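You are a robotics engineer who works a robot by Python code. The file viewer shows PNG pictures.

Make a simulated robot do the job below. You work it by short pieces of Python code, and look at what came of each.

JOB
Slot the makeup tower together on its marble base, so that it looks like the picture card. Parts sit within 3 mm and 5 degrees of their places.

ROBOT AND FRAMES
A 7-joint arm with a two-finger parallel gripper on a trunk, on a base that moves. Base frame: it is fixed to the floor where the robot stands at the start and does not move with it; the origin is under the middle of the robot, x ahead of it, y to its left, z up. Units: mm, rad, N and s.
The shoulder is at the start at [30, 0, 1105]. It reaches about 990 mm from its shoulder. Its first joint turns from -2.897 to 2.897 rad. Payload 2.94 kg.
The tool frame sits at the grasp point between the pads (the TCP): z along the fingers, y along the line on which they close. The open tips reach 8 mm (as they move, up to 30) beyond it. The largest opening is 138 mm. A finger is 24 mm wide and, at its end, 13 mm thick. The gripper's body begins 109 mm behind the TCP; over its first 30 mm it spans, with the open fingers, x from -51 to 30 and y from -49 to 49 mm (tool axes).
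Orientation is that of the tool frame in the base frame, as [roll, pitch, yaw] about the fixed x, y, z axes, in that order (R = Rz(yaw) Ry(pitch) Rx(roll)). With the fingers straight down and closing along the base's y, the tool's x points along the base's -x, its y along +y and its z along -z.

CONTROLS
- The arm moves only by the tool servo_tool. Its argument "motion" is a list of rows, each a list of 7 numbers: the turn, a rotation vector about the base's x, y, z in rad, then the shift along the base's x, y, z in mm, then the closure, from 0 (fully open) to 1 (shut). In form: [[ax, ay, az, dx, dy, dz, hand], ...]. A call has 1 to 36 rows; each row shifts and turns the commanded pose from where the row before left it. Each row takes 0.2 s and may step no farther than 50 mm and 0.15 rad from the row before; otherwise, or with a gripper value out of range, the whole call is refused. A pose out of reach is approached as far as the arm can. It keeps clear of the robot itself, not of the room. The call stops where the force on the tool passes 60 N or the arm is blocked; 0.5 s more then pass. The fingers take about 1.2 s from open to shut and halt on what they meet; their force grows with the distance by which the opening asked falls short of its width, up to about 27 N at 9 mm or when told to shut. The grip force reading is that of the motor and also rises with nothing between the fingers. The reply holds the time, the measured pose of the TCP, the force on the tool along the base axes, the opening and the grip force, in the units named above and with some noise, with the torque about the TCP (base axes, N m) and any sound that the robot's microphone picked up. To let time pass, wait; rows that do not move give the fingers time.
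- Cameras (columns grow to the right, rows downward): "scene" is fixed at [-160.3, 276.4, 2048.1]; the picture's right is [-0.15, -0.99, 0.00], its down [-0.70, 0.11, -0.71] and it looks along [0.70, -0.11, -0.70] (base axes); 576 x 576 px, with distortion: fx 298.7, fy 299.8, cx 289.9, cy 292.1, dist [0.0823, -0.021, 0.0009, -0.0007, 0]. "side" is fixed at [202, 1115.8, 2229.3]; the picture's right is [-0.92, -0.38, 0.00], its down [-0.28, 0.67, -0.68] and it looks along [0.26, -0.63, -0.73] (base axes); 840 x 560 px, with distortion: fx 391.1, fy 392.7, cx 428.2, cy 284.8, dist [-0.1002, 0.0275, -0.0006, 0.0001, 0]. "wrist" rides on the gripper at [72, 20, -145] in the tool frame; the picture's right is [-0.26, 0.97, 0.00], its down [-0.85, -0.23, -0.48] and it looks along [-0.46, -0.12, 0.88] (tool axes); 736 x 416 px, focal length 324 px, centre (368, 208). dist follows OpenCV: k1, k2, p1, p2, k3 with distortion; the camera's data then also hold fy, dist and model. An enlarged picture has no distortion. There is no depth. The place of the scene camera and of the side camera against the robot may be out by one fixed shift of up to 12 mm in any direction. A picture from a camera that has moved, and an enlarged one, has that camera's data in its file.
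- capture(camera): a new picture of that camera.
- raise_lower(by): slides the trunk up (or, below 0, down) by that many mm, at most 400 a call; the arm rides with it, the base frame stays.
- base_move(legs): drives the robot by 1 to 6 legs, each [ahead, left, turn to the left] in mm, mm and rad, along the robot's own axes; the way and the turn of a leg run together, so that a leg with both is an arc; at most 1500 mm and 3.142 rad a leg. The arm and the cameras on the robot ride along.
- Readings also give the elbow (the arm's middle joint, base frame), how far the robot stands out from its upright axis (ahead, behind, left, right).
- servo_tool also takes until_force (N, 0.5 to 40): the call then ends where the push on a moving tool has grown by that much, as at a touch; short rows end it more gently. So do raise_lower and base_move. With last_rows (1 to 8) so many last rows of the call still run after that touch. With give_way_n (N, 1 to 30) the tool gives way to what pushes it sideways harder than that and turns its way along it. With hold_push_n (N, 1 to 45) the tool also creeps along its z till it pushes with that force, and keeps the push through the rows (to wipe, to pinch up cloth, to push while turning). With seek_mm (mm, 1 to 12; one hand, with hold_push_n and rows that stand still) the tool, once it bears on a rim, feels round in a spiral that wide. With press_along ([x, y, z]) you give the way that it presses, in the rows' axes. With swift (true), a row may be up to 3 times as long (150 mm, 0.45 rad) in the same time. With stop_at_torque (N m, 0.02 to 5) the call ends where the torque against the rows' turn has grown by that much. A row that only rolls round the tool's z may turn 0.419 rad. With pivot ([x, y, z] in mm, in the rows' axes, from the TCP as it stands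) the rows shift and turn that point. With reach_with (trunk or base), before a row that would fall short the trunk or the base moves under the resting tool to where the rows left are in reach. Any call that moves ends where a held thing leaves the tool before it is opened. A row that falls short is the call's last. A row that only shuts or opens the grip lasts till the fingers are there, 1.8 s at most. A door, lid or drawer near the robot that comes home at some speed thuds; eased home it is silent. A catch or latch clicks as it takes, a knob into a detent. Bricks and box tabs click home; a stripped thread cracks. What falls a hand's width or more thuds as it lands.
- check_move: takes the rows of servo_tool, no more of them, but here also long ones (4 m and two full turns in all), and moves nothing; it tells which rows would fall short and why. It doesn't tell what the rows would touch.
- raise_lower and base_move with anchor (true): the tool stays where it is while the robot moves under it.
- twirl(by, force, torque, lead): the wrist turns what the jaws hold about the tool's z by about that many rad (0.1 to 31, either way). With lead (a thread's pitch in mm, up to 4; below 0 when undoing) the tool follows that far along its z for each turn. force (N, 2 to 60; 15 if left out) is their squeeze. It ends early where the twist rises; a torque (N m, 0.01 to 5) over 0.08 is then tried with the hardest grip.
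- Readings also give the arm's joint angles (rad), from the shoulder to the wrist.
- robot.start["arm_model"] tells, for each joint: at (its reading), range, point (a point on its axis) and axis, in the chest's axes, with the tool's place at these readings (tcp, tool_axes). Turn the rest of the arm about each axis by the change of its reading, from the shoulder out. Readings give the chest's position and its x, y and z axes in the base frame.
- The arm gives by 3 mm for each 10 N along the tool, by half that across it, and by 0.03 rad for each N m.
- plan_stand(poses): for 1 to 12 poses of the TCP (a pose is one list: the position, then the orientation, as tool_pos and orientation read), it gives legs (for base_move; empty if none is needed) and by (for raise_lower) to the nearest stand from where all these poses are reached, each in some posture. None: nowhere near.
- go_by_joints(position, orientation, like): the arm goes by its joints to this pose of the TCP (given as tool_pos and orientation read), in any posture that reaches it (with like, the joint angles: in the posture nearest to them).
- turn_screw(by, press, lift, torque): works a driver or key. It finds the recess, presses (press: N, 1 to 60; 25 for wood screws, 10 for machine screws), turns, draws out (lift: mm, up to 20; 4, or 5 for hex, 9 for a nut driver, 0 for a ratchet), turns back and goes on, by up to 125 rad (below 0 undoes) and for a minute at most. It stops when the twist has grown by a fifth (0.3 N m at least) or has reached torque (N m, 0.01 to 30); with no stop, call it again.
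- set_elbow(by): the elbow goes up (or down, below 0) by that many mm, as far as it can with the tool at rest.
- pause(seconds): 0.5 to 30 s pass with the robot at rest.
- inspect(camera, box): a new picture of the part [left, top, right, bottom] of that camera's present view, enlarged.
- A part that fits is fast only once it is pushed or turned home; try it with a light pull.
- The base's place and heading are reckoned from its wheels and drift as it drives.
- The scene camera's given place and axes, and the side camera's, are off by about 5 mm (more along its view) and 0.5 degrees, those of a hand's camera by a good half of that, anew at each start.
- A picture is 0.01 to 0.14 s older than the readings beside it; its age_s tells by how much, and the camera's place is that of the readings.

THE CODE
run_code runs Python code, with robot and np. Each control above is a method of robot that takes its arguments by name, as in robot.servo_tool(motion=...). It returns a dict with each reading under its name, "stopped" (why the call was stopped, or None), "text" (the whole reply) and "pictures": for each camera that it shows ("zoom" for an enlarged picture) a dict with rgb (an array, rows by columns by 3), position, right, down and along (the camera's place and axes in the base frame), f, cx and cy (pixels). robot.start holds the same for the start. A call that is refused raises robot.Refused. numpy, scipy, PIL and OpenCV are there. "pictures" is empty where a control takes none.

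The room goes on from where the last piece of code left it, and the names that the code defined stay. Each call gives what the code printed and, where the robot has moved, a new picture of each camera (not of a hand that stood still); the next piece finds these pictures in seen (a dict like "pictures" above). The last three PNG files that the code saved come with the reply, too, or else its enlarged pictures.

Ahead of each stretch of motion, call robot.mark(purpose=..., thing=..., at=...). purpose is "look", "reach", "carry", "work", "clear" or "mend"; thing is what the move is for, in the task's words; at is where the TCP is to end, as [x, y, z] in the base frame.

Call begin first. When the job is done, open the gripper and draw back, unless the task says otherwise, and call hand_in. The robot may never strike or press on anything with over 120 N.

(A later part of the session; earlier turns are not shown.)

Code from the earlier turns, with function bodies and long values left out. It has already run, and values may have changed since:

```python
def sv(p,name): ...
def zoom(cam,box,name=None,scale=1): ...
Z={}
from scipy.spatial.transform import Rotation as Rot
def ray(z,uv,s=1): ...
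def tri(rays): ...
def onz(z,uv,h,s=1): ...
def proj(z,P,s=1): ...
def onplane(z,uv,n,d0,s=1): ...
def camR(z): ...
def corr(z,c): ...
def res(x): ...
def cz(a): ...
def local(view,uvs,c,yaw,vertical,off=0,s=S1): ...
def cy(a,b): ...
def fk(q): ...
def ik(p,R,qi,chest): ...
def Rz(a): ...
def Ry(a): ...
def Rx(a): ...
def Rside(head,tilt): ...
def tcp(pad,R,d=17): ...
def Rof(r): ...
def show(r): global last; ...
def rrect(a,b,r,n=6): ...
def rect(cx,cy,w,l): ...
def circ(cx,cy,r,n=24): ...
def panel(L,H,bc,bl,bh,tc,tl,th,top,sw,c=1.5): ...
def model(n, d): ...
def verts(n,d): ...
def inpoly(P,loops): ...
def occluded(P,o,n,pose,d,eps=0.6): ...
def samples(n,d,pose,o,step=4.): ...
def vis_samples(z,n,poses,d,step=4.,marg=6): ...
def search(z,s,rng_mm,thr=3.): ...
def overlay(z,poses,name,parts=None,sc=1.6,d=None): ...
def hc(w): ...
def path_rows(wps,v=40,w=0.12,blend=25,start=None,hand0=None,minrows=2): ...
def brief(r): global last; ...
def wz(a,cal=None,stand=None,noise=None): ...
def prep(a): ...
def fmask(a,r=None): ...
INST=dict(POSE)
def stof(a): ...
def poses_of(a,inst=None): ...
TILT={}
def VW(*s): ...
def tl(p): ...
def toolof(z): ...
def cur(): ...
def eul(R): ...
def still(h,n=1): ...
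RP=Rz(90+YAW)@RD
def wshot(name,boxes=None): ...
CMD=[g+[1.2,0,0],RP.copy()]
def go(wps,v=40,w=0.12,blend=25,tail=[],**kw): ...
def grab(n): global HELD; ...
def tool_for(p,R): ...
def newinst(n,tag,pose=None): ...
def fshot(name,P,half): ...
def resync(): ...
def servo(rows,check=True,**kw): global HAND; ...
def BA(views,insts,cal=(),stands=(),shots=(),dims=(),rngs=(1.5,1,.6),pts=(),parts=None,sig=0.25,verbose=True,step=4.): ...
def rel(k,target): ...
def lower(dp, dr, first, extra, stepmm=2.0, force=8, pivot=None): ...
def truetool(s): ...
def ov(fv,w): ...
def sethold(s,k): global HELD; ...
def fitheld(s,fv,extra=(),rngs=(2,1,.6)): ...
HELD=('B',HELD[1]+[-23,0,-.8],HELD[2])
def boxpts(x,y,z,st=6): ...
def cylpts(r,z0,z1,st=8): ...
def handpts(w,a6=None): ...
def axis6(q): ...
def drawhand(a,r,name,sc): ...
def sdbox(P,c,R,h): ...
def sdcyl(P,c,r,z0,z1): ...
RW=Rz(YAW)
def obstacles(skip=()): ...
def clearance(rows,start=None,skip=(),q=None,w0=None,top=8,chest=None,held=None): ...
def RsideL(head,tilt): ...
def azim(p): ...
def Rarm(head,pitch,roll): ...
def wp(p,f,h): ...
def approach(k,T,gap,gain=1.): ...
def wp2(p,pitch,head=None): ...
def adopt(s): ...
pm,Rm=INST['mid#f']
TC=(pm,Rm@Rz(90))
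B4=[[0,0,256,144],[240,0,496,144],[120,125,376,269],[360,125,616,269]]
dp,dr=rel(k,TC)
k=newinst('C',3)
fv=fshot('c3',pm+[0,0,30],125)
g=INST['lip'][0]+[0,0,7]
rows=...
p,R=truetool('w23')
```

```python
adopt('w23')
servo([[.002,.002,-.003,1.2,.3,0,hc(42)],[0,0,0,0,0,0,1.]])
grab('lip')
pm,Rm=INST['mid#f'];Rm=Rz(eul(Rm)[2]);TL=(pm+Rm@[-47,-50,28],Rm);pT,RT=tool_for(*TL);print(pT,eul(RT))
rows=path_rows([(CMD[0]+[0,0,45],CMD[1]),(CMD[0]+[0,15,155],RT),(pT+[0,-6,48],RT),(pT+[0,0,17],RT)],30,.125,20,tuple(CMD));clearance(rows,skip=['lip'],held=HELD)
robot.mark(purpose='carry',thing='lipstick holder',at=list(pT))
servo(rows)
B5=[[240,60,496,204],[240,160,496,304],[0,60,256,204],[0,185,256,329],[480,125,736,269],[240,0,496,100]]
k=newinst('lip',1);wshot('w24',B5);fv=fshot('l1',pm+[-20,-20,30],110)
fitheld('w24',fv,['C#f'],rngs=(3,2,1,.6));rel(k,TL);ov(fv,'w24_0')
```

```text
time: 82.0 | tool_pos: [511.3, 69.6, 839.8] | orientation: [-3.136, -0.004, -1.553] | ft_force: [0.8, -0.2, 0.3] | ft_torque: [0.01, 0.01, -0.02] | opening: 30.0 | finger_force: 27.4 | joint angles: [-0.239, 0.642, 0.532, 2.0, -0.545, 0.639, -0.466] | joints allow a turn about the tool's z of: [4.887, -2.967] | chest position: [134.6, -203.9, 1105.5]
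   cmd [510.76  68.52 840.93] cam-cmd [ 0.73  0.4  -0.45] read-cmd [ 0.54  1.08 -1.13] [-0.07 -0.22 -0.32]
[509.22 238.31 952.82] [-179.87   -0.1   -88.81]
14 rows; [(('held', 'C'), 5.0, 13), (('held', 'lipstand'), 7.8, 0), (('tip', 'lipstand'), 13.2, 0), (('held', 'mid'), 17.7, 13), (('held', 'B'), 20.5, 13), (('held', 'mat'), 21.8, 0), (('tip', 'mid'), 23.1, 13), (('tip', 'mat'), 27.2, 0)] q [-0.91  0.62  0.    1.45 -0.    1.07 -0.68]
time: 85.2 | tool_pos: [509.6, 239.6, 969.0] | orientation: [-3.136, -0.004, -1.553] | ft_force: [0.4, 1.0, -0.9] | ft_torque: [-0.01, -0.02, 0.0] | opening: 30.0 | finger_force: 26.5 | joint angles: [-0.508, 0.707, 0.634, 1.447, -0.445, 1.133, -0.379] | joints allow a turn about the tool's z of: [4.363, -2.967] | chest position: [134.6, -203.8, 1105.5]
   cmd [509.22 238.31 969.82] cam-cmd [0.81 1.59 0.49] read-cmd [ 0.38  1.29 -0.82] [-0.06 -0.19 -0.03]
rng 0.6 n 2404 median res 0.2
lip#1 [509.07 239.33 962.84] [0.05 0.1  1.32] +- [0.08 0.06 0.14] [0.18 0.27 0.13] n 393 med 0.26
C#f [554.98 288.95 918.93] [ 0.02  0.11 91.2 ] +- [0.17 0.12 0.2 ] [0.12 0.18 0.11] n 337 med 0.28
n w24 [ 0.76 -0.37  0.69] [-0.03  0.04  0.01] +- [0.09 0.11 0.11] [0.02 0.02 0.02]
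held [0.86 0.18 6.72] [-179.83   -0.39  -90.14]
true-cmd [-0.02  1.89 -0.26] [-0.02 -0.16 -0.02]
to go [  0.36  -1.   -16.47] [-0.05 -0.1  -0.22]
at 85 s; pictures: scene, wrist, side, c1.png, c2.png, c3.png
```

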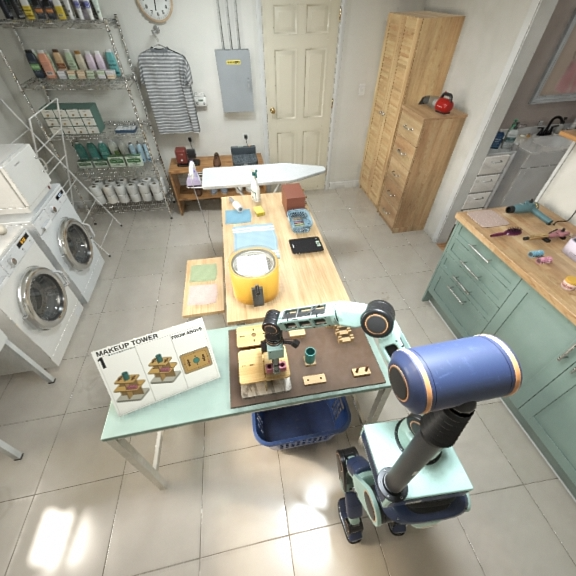

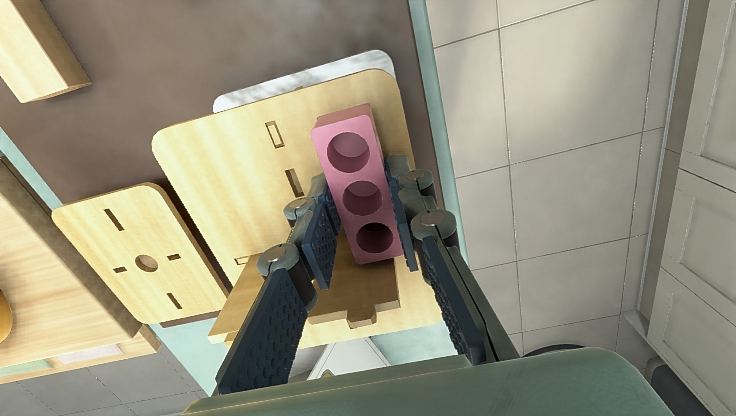

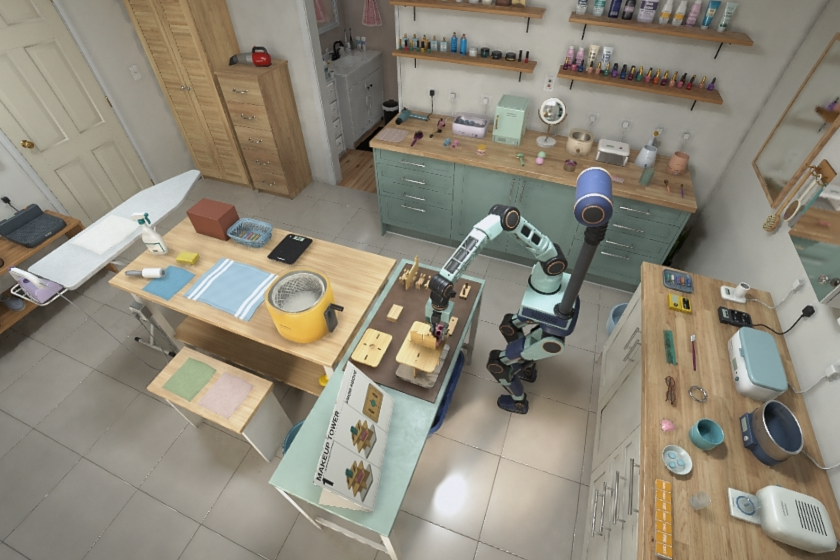

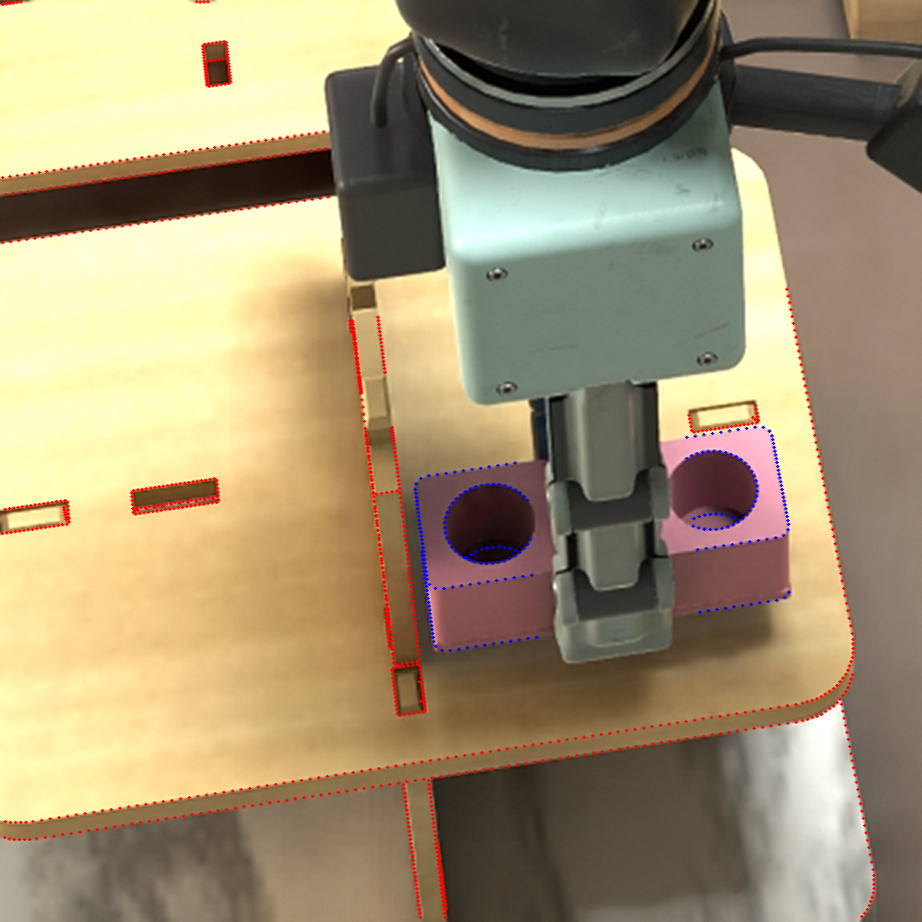

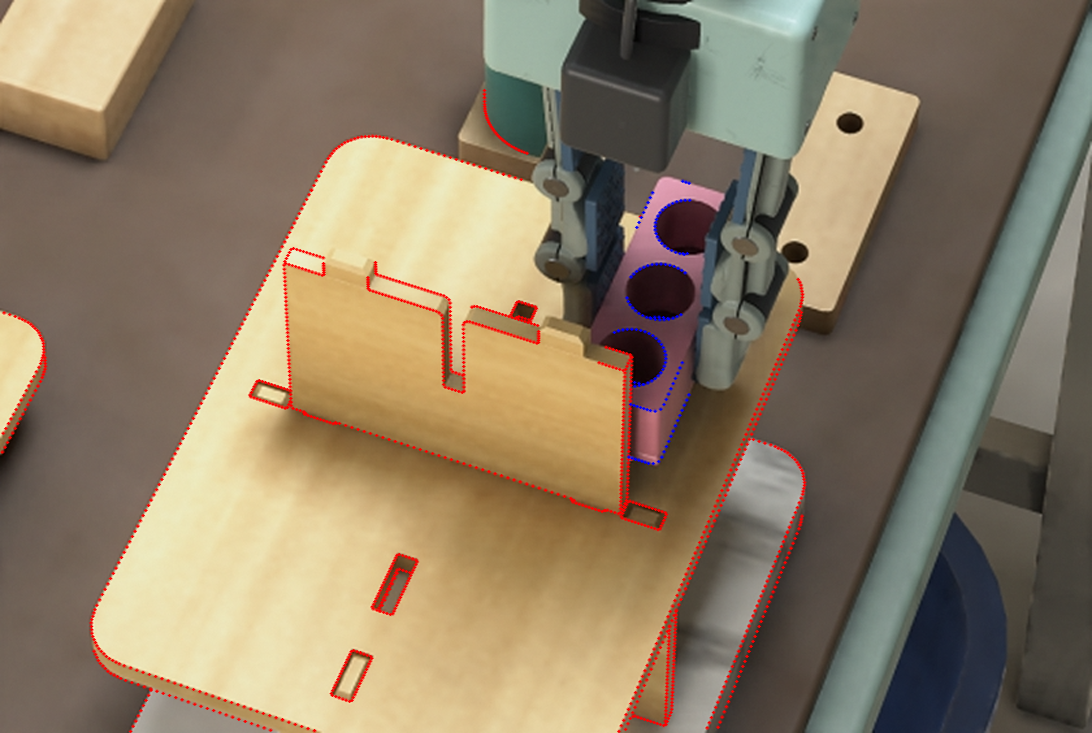

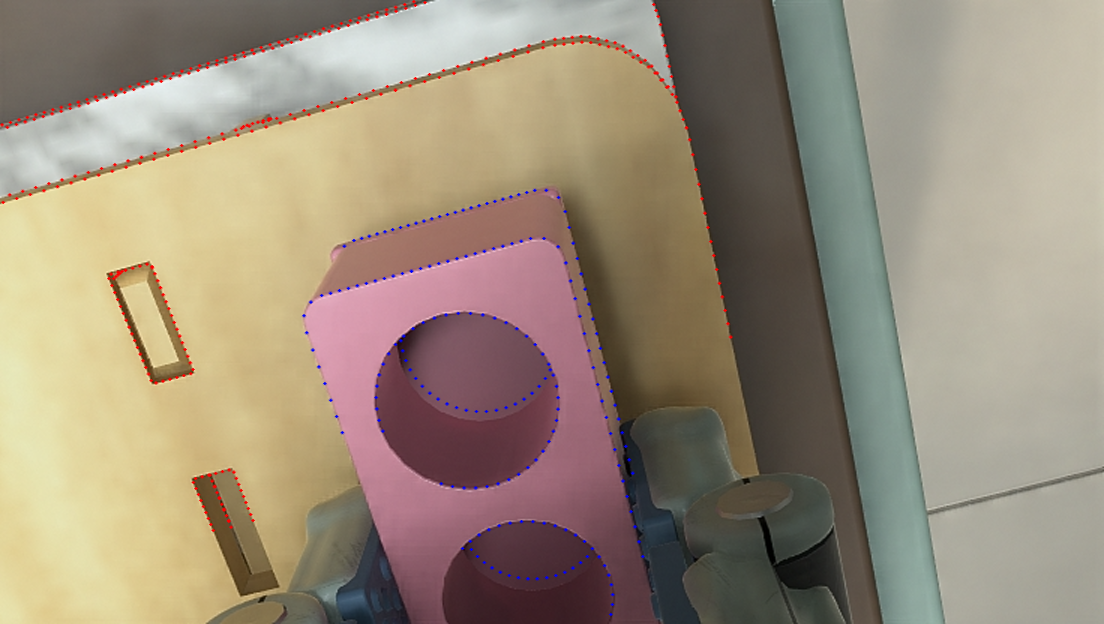

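```python
for uv in [(850,123),(795,252)]: print(RW.T@(onz(wz(fv[1]),uv,806.5,1.3)-INST['lip'][0]))
approach(k,TL,10,gain=.7)
k=newinst('lip',2);wshot('w25',B5);fv=fshot('l2',pm+[-20,-20,30],110)
fitheld('w25',fv);dp,dr=rel(k,TL)
if np.linalg.norm(dp[:2])<2:
    servo([[0,0,0,dp[0]*.55,dp[1]*.55,-.4,1],[0,0,0,dp[0]*.25,dp[1]*.25,-.8,1]]+[[0,0,0,0,0,-1.5,1]]*3+[[0,0,0,0,0,-2.2,1]]*4,until_force=6)
    k=newinst('lip',3);wshot('w26',B5);fv=fshot('l3',pm+[-20,-20,30],110)
    fitheld('w26',fv,['mid#f']);rel(k,TL)
sv(Z[fv[0]],'c1.png');sv(Z[fv[1]],'c2.png')
```

```text
[ -0.08 -30.22 -27.98]
[ -0.08  29.59 -27.98]
to go [  0.36  -1.   -16.47] [-0.05 -0.1  -0.22]
time: 86.2 | tool_pos: [510.1, 238.1, 963.1] | orientation: [-3.139, -0.001, -1.561] | ft_force: [0.1, -0.3, -0.2] | ft_torque: [-0.02, 0.01, 0.02] | opening: 30.0 | finger_force: 26.9 | joint angles: [-0.508, 0.714, 0.628, 1.454, -0.447, 1.119, -0.37] | joints allow a turn about the tool's z of: [4.363, -2.967] | chest position: [134.6, -203.9, 1105.5]
   cmd [509.46 237.61 963.35] cam-cmd [ 1.03  0.71 -0.32] read-cmd [ 0.64  0.49 -0.25] [-0.06 -0.   -0.47]
rng 0.6 n 2399 median res 0.21
lip#2 [510.04 238.12 955.8 ] [0.06 0.2  0.81] +- [0.08 0.06 0.14] [0.18 0.26 0.13] n 398 med 0.26
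n w25 [0.31 0.07 0.68] [-0.07  0.06 -0.08] +- [0.09 0.11 0.11] [0.02 0.02 0.02]
held [0.84 0.17 6.76] [-179.82   -0.41  -90.14]
true-cmd [ 0.72  1.37 -0.8 ] [ 0.01 -0.01 -0.37]
to go [-0.61  0.21 -9.43] [-0.05 -0.21  0.29]
time: 88.8 | tool_pos: [508.6, 238.4, 952.5] | orientation: [-3.135, -0.002, -1.559] | ft_force: [0.6, 0.9, 1.9] | ft_torque: [0.0, 0.0, 0.01] | opening: 30.0 | finger_force: 27.0 | joint angles: [-0.511, 0.723, 0.621, 1.468, -0.452, 1.096, -0.365] | joints allow a turn about the tool's z of: [4.363, -2.967] | chest position: [134.6, -203.9, 1105.4] | stopped in row 9: the force on the tool changed by as much as was asked; the commanded pose now lies on the row's line, as far along as the tool got
STOPPED stopped in row 9: the force on the tool changed by as much as was asked; the commanded pose now lies on the row's line, as far along as the tool got
   cmd [508.83 238.04 953.07] cam-cmd [ 0.23 -0.36  0.57] read-cmd [-0.23  0.36 -0.57] [0. 0. 0.]
rng 0.6 n 2327 median res 0.21
lip#3 [509.36 237.7  946.27] [0.07 0.11 0.8 ] +- [0.08 0.07 0.16] [0.18 0.27 0.13] n 392 med 0.24
mid#f [555.42 289.09 918.47] [ 0.04 -0.08  1.13] +- [0.06 0.05 0.13] [0.08 0.07 0.04] n 772 med 0.15
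n w26 [-0.14  0.49  0.94] [-0.02 -0.02  0.01] +- [0.1  0.15 0.13] [0.02 0.02 0.02]
held [0.82 0.16 6.8 ] [-179.83   -0.35  -90.1 ]
true-cmd [0.65 0.49 0.  ] [ 0.02 -0.02 -0.02]
to go [0.07 0.63 0.1 ] [-0.07 -0.11  0.3 ]
at 89 s; pictures: scene, wrist, side, c1.png, c2.png
```

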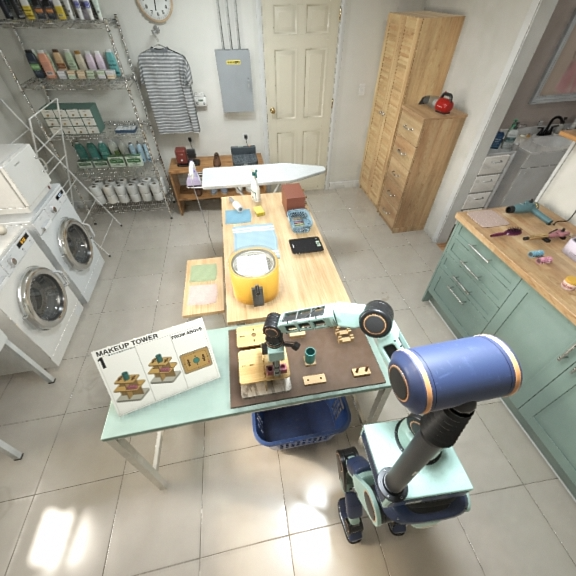

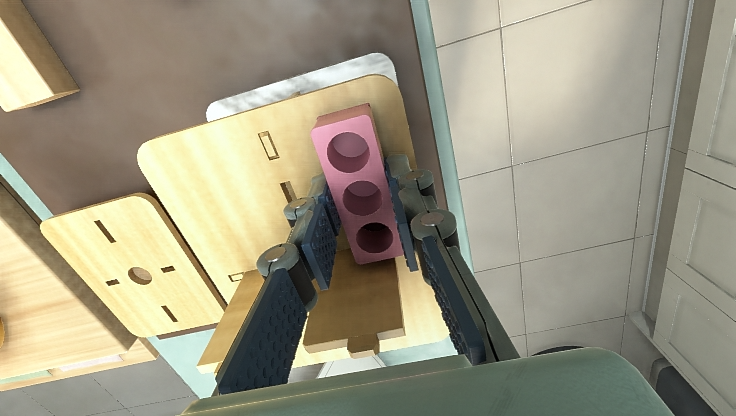

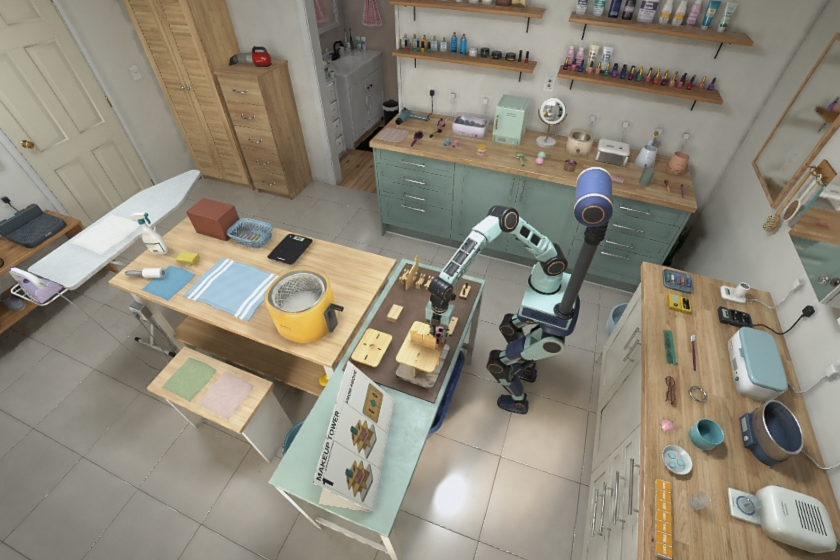

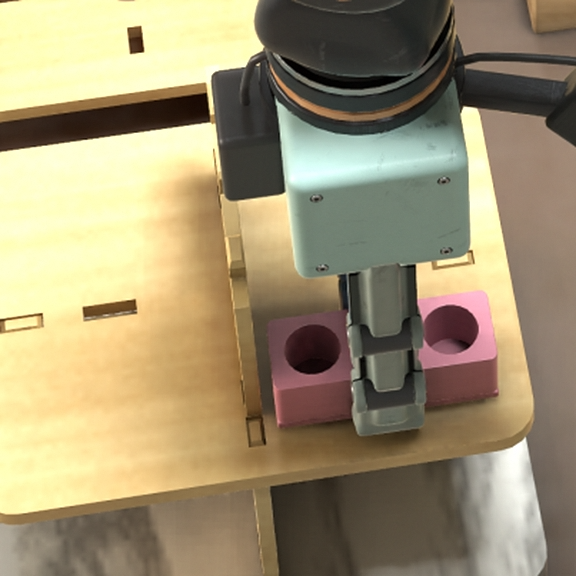

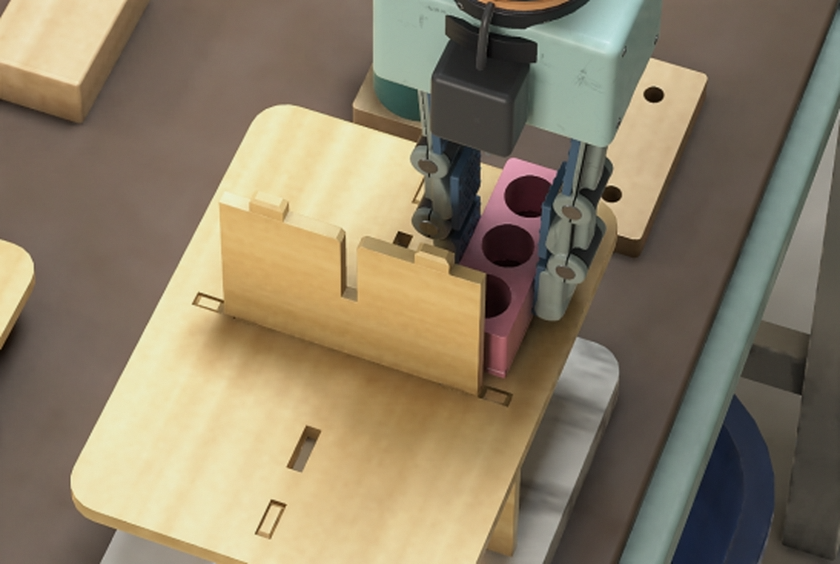

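```python
adopt('w26');newinst('lip','f',INST['lip#3']);TILT['lip#f']=.03
g=INST['D'][0]+RW@[0,-24,70]
rows=path_rows([(CMD[0]+[0,0,55],CMD[1],hc(48)),([680,0,1000],RP,hc(30)),(g+[0,0,95],RP),(g,RP)],38,.125,18,tuple(CMD),hc(48));clearance(rows)
robot.mark(purpose='clear',thing='lipstick holder',at=list(CMD[0]+[0,0,55]))
servo(still(hc(48)))
robot.mark(purpose='reach',thing='long upper panel',at=list(g))
servo(rows)
wshot('w27',B4+[[480,125,736,269],[240,250,496,394],[480,250,736,394]])
_=BA(VW('w27'),[],shots=['w27'],rngs=(3,2,1,.6));p,R=truetool('w27');print(p-CMD[0],np.degrees(Rot.from_matrix(R@CMD[1].T).as_rotvec()))
overlay(wz('w27_1'),poses_of('w27'),'c1.png',sc=1.5)
```

```text
20 rows; [(('tip', 'lip'), 8.7, 0), (('tip', 'D'), 12.0, 16), (('tip', 'mid'), 15.5, 0), (('knuckle', 'D'), 17.5, 18), (('tip', 'A'), 18.8, 0), (('tip', 'holderD'), 20.4, 19), (('tip', 'holderA'), 20.8, 19), (('tip', 'holderB'), 20.8, 19)] q [-0.08  0.92 -0.    1.17 -0.    1.05 -1.52]
time: 89.3 | tool_pos: [508.6, 238.4, 952.4] | orientation: [-3.135, -0.002, -1.559] | ft_force: [-1.0, -0.1, -0.5] | mean force: [0.12, -0.1, 0.42] | ft_torque: [0.03, -0.01, -0.01] | opening: 48.4 | finger_force: 0.0 | joint angles: [-0.511, 0.723, 0.621, 1.468, -0.452, 1.096, -0.365] | joints allow a turn about the tool's z of: [4.363, -2.967] | chest position: [134.6, -203.9, 1105.5]
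   cmd [509.47 238.53 953.07] cam-cmd [-0.43 -0.86  0.46] read-cmd [-0.87 -0.13 -0.67] [-0.02  0.02  0.02]
time: 93.7 | tool_pos: [790.9, -153.6, 877.6] | orientation: [-3.141, 0.003, -1.547] | ft_force: [-0.8, 0.0, -0.5] | ft_torque: [0.0, 0.03, 0.01] | opening: 29.0 | finger_force: 0.1 | joint angles: [0.185, 0.983, 0.51, 1.166, -0.468, 1.103, -1.26] | joints allow a turn about the tool's z of: [4.887, -1.92] | chest position: [134.6, -203.9, 1105.0]
   cmd [ 791.2  -154.1   878.89] cam-cmd [-0.27  0.4  -0.06] read-cmd [-0.3   0.5  -1.29] [ 0.1  -0.01 -0.08]
rng 0.6 n 339 median res 0.32
n w27 [-0.12  0.18 -0.14] [-0.02 -0.01 -0.  ] +- [0.12 0.19 0.23] [0.04 0.03 0.03]
[-0.1   0.51  0.18] [ 0.12 -0.03 -0.08]
at 94 s; pictures: scene, wrist, side, c1.png
```

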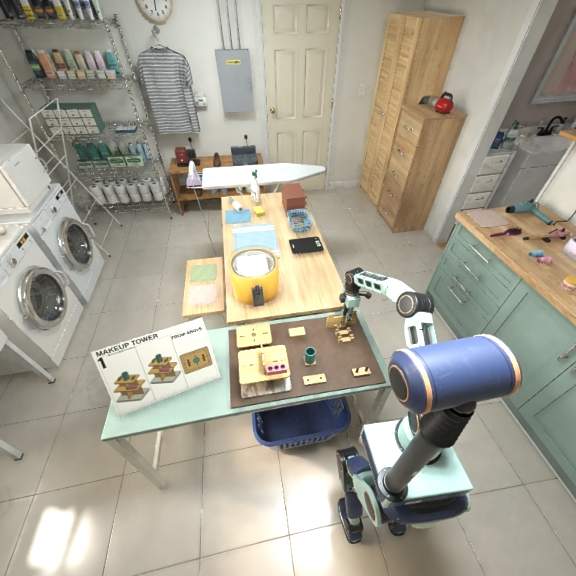

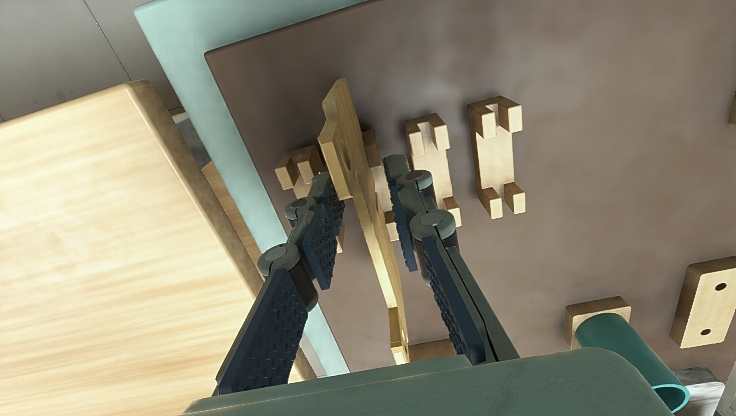

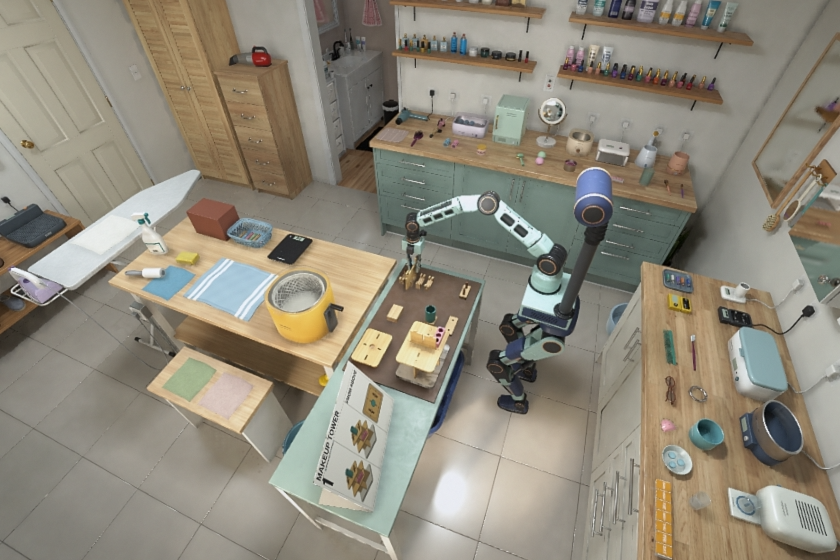

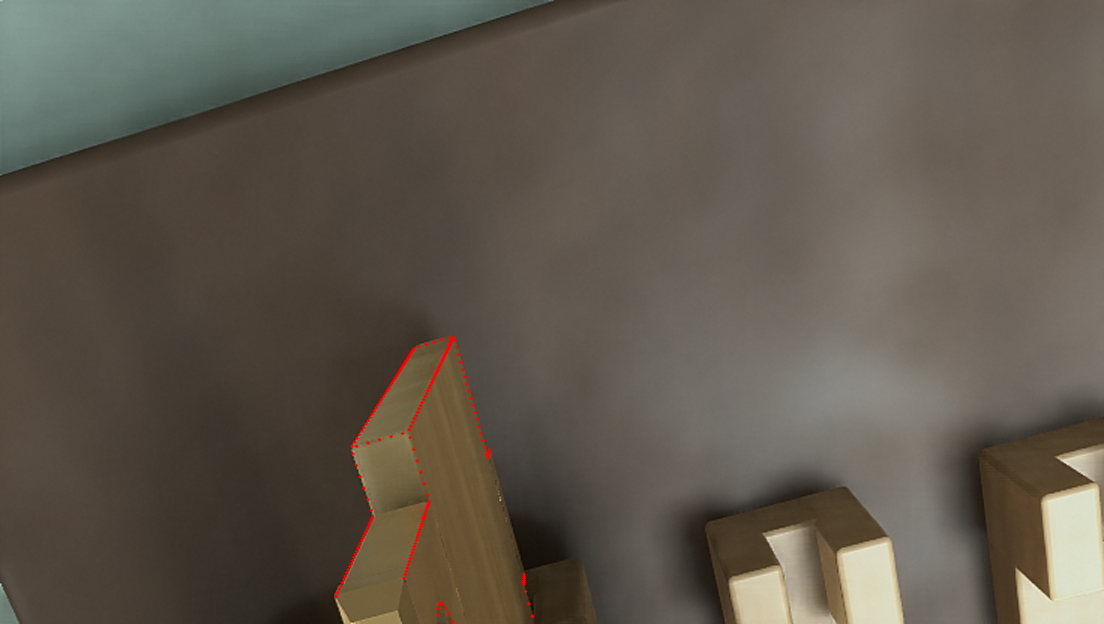

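```python
adopt('w27');servo(still(1));grab('D')
pm,Rm=INST['mid#f'];Rm=Rz(eul(Rm)[2]);TD=(pm,Rm);pT,RT=tool_for(*TD);print(pT,eul(RT))
rows=path_rows([(CMD[0]+[0,0,60],CMD[1]),([680,20,1070],RT),(pT+[15,-110,112],RT),(pT+[0,0,108],RT),(pT+[0,0,84],RT)],36,.125,18,tuple(CMD));clearance(rows,skip=['D'],held=HELD)
robot.mark(purpose='carry',thing='long upper panel',at=list(pT))
servo(rows)
k=newinst('D',1);wshot('w28',B5+[[240,250,496,394]]);fv=fshot('d1',pm+[0,0,85],125)
fitheld('w28',fv,['C#f'],rngs=(3,2,1,.6));rel(k,TD);ov(fv,'w28_0')
```

```text
time: 94.5 | tool_pos: [790.8, -153.5, 879.1] | orientation: [-3.141, 0.002, -1.547] | ft_force: [-0.3, 0.1, 0.1] | mean force: [0.09, -0.14, -0.02] | ft_torque: [-0.03, 0.0, -0.02] | opening: 6.3 | finger_force: 25.9 | joint angles: [0.187, 0.981, 0.51, 1.169, -0.468, 1.101, -1.258] | joints allow a turn about the tool's z of: [4.887, -1.92] | chest position: [134.6, -203.9, 1105.0]
   cmd [ 791.1  -153.59  879.07] cam-cmd [-0.53  0.83  0.04] read-cmd [-0.3   0.09  0.03] [ 0.03 -0.01  0.01]
[555.83 265.57 988.64] [-179.99    0.15  -88.91]
20 rows; [(('held', 'holderD'), -9.0, 0), (('held', 'C'), 0.1, 19), (('held', 'mat'), 18.4, 0), (('tip', 'holderD'), 28.8, 0), (('held', 'holderA'), 30.0, 0), (('held', 'holderB'), 30.1, 0), (('tip', 'holderB'), 33.3, 0), (('tip', 'holderA'), 33.4, 0)] q [-0.88  0.7   0.    1.    0.    1.44 -0.71]
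time: 98.9 | tool_pos: [556.6, 267.3, 1072.7] | orientation: [-3.141, 0.002, -1.547] | ft_force: [0.0, 0.0, -0.1] | ft_torque: [-0.03, 0.05, -0.01] | opening: 6.3 | finger_force: 25.4 | joint angles: [-0.576, 0.773, 0.63, 0.997, -0.426, 1.484, -0.503] | joints allow a turn about the tool's z of: [3.84, -2.618] | chest position: [134.6, -203.8, 1104.9]
   cmd [ 555.83  265.57 1072.64] cam-cmd [ 0.4   0.75 -0.55] read-cmd [0.77 1.73 0.06] [-0.09  0.    0.24]
rng 0.6 n 3761 median res 0.3
D#1 [ 556.1   289.84 1002.62] [-0.09 -0.45  1.21] +- [0.09 0.1  0.18] [0.08 0.07 0.05] n 597 med 0.32
C#f [555.12 288.91 918.35] [-0.03  0.02 91.17] +- [0.13 0.09 0.17] [0.1  0.15 0.1 ] n 403 med 0.31
n w28 [-0.11  0.25 -0.73] [-0.07 -0.03  0.01] +- [0.11 0.12 0.1 ] [0.02 0.02 0.02]
held [-23.37  -0.13  70.37] [179.79   0.4  -89.9 ]
true-cmd [0.6  0.75 0.3 ] [-0.03 -0.04  0.22]
to go [ -0.67  -0.75 -84.15] [ 0.08  0.45 -0.08]
at 99 s; pictures: scene, wrist, side, c1.png, c2.png, c3.png
```

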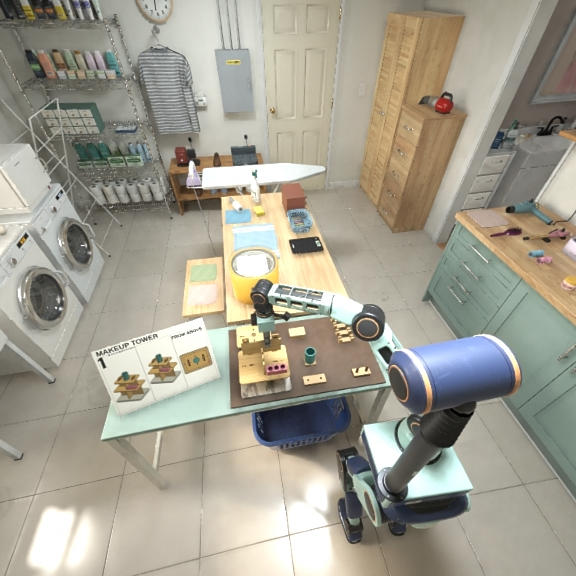

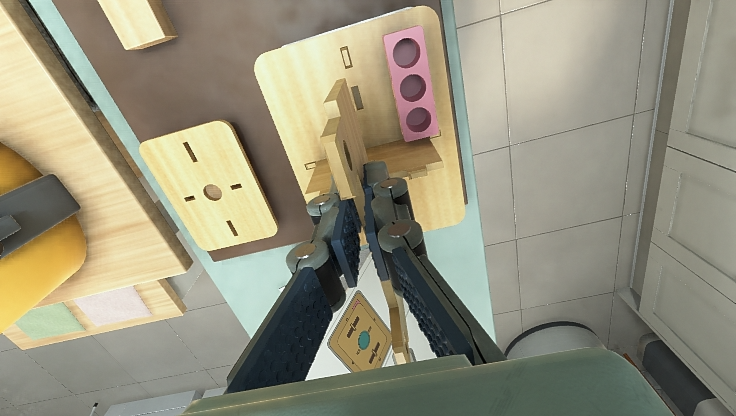

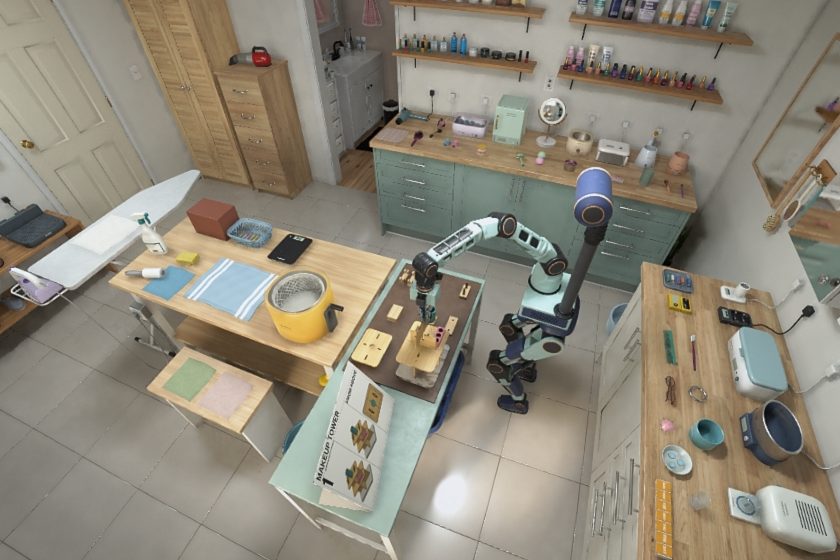

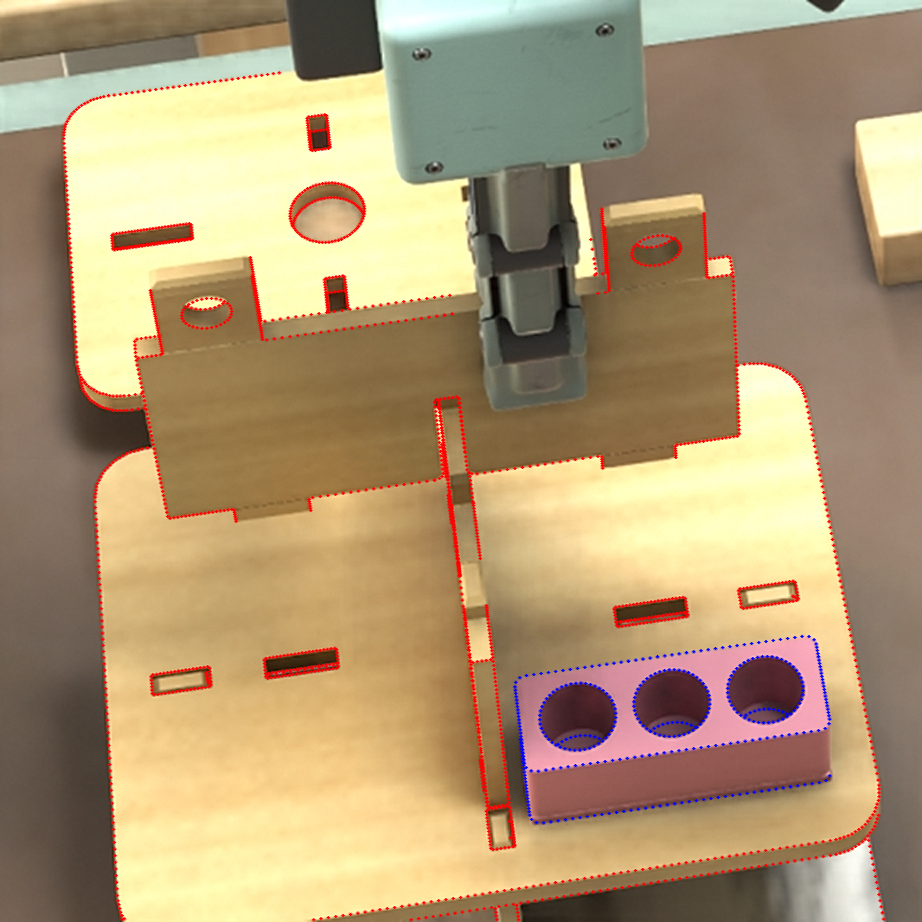

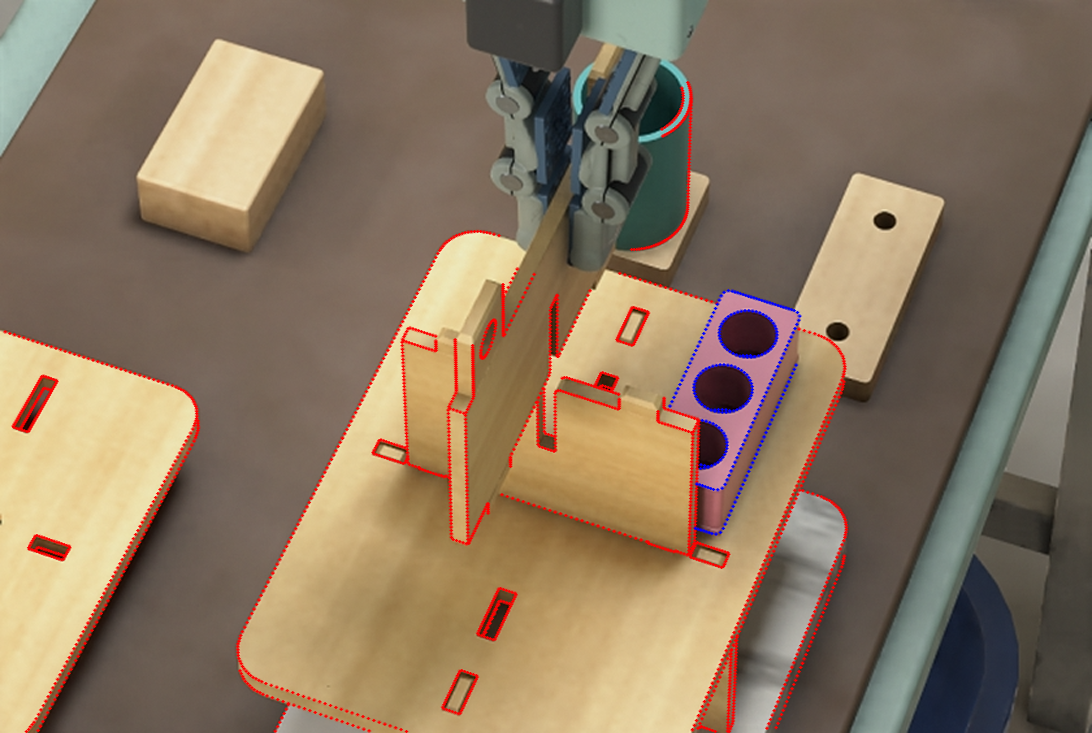

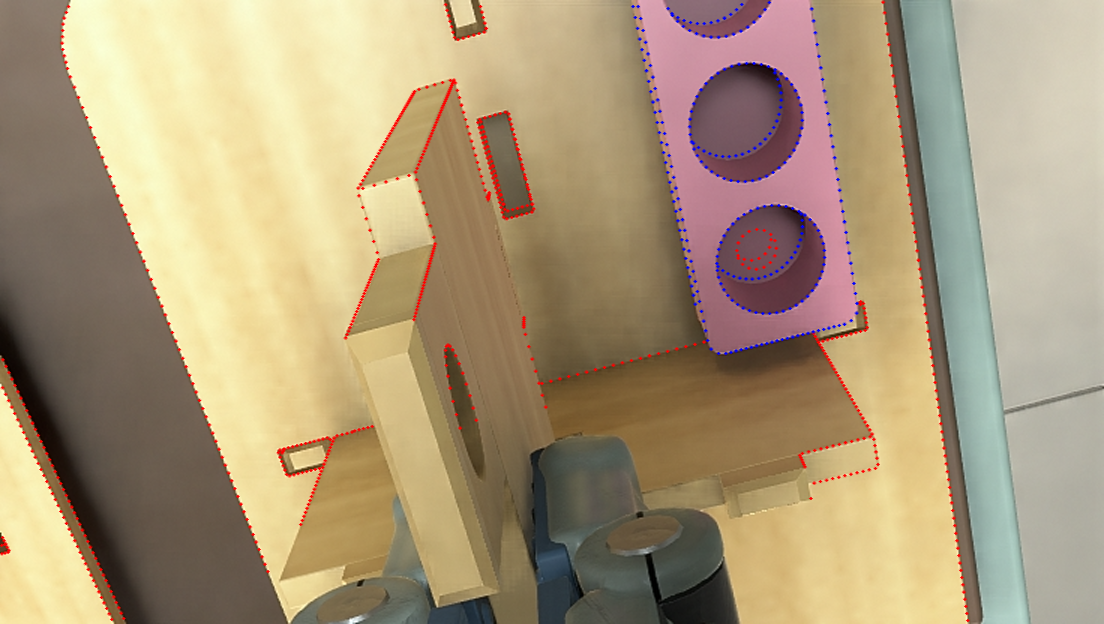

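```python
TD=(np.array([555.25,289.0,pm[2]]),Rm)
approach(k,TD,78,gain=.7)
k=newinst('D',2);wshot('w29',B5);fv=fshot('d2',pm+[0,0,85],125)
fitheld('w29',fv);dp,dr=rel(k,TD)
if np.linalg.norm(dp[:2])<2:
    servo([[0,0,0,dp[0]*.55,dp[1]*.55,-.6,1],[0,0,0,dp[0]*.25,dp[1]*.25,-1.4,1],[0,0,0,0,0,-2,1],[0,0,0,0,0,-3,1]]+[[0,0,0,0,0,-5,1]]*6+[[0,0,0,0,0,-2.5,1]]*2+[[0,0,0,0,0,-5,1]]*5+[[0,0,0,0,0,-2,1]]*3+[[0,0,0,0,0,-3,1]]*3,until_force=6)
    k=newinst('D',3);wshot('w30',B5);fv=fshot('d3',pm+[0,0,50],125)
    fitheld('w30',fv,['mid#f','C#f']);rel(k,TD)
sv(Z[fv[0]],'c1.png');sv(Z[fv[1]],'c2.png')
```

```text
to go [ -0.85  -0.84 -84.15] [ 0.08  0.45 -0.08]
time: 99.8 | tool_pos: [555.0, 261.7, 1066.4] | orientation: [-3.141, 0.002, -1.547] | ft_force: [-0.2, 0.1, -0.7] | ft_torque: [-0.01, -0.02, -0.01] | opening: 6.3 | finger_force: 26.0 | joint angles: [-0.565, 0.764, 0.63, 1.033, -0.422, 1.457, -0.497] | joints allow a turn about the tool's z of: [3.84, -2.793] | chest position: [134.6, -203.9, 1104.9]
   cmd [ 555.6   264.91 1066.46] cam-cmd [-0.88 -2.16  0.58] read-cmd [-0.6  -3.21 -0.06] [-0.13 -0.42  0.28]
rng 0.6 n 3698 median res 0.3
D#2 [554.7  286.96 996.08] [-0.1  -0.43  1.17] +- [0.09 0.1  0.18] [0.08 0.07 0.05] n 604 med 0.29
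n w29 [-0.3   0.23  0.94] [-0.04  0.06  0.04] +- [0.11 0.11 0.09] [0.02 0.02 0.02]
held [-23.35  -0.17  70.35] [179.77   0.38 -89.87]
true-cmd [-0.59 -1.47 -0.09] [-0.07 -0.35  0.27]
to go [  0.55   2.04 -77.61] [ 0.09  0.43 -0.04]
at 100 s; pictures: scene, wrist, side, c1.png, c2.png
```

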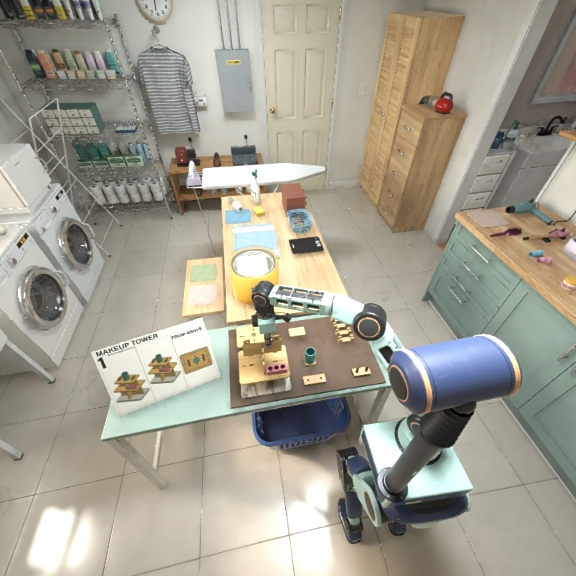

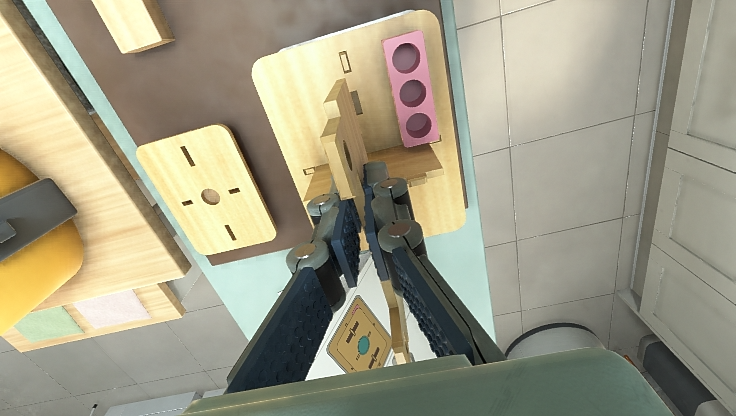

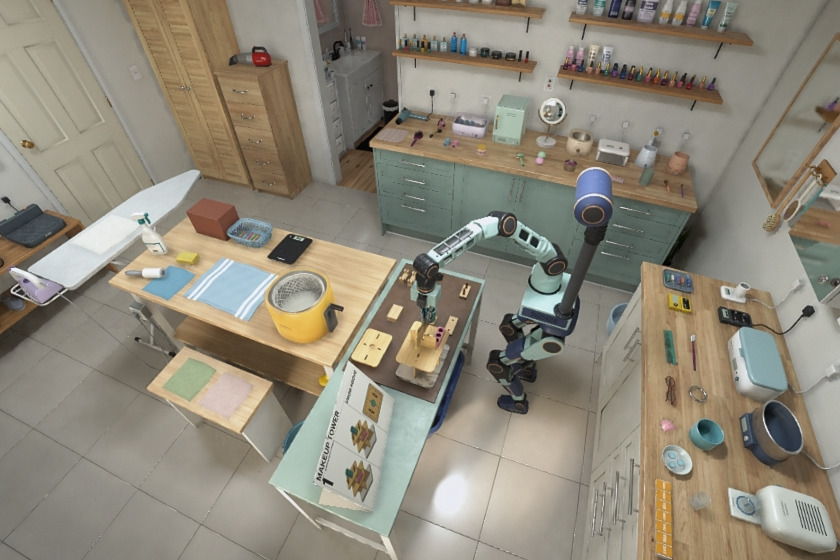

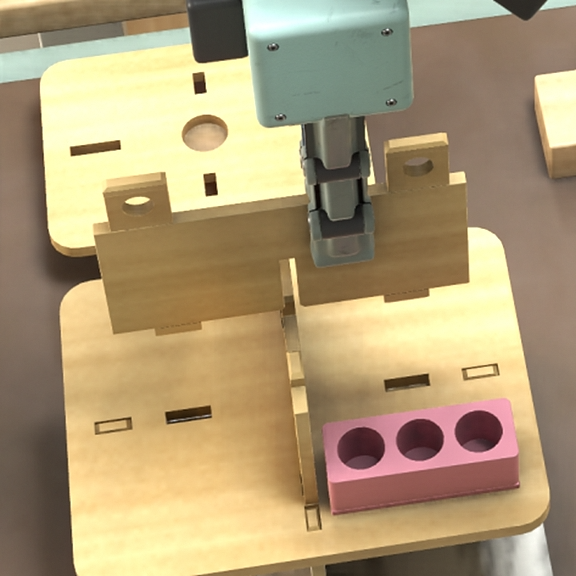

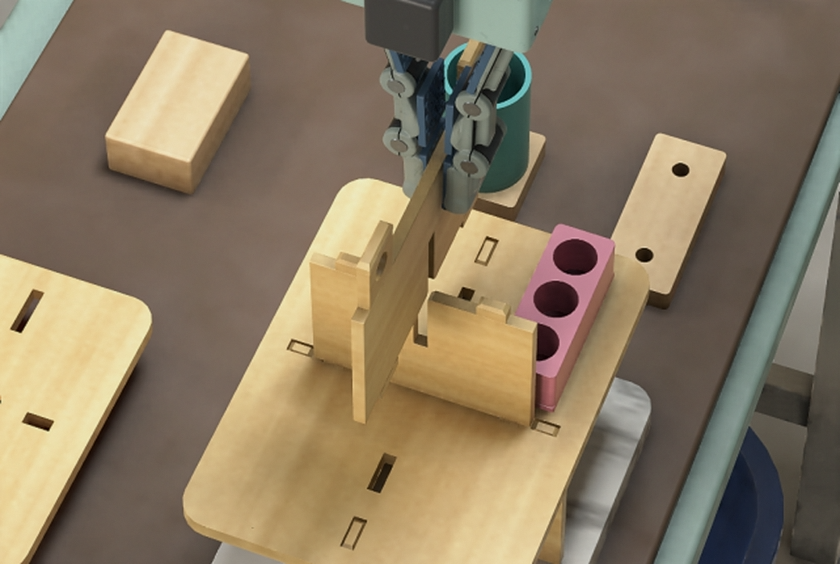

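```python
servo([[0,0,0,.3,1.2,-.2,1],[0,0,0,.1,.35,-.8,1],[0,0,0,0,0,-1.5,1],[0,0,0,0,0,-2,1],[0,0,0,0,0,-2.5,1]]+[[0,0,0,0,0,-5,1]]*6+[[0,0,0,0,0,-2.5,1]]*2+[[0,0,0,0,0,-5,1]]*5+[[0,0,0,0,0,-2,1]]*3+[[0,0,0,0,0,-3,1]]*3,until_force=6)
k=newinst('D',3);wshot('w30',B5);fv=fshot('d3',pm+[0,0,50],125)
fitheld('w30',fv,['mid#f','C#f']);rel(k,TD)
sv(Z[fv[0]],'c1.png');sv(Z[fv[1]],'c2.png')
```

```text
time: 105.4 | tool_pos: [555.5, 265.1, 988.2] | orientation: [-3.141, 0.003, -1.547] | ft_force: [-0.1, -0.3, 0.4] | ft_torque: [0.0, -0.02, -0.01] | opening: 6.3 | finger_force: 25.9 | joint angles: [-0.557, 0.817, 0.6, 1.168, -0.443, 1.278, -0.468] | joints allow a turn about the tool's z of: [3.84, -2.793] | chest position: [133.0, -202.3, 1104.9] | stopped in row 24: the force on the tool changed by as much as was asked; the commanded pose now lies on the row's line, as far along as the tool got
STOPPED stopped in row 24: the force on the tool changed by as much as was asked; the commanded pose now lies on the row's line, as far along as the tool got
   cmd [555.84 265.07 988.88] cam-cmd [ 0.34 -0.03  0.68] read-cmd [-0.34  0.03 -0.68] [0. 0. 0.]
rng 0.6 n 3333 median res 0.25
D#3 [555.55 289.49 918.83] [-0.1  -0.39  1.3 ] +- [0.09 0.11 0.2 ] [0.08 0.07 0.05] n 579 med 0.31
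mid#f [555.52 289.27 918.58] [0.04 0.04 1.16] +- [0.04 0.05 0.09] [0.06 0.06 0.03] n 879 med 0.18
C#f [555.02 289.69 918.72] [ 0.02 -0.02 91.03] +- [0.16 0.14 0.23] [0.13 0.17 0.12] n 295 med 0.32
n w30 [0.29 0.1  0.94] [-0.07  0.03 -0.03] +- [0.1  0.11 0.1 ] [0.02 0.02 0.02]
held [-23.42  -0.07  70.13] [179.7    0.34 -89.95]
true-cmd [0.14 0.77 0.  ] [ 0.07 -0.    0.04]
to go [-0.3  -0.49 -0.36] [ 0.1   0.4  -0.16]
at 105 s; pictures: scene, wrist, side, c1.png, c2.png
```

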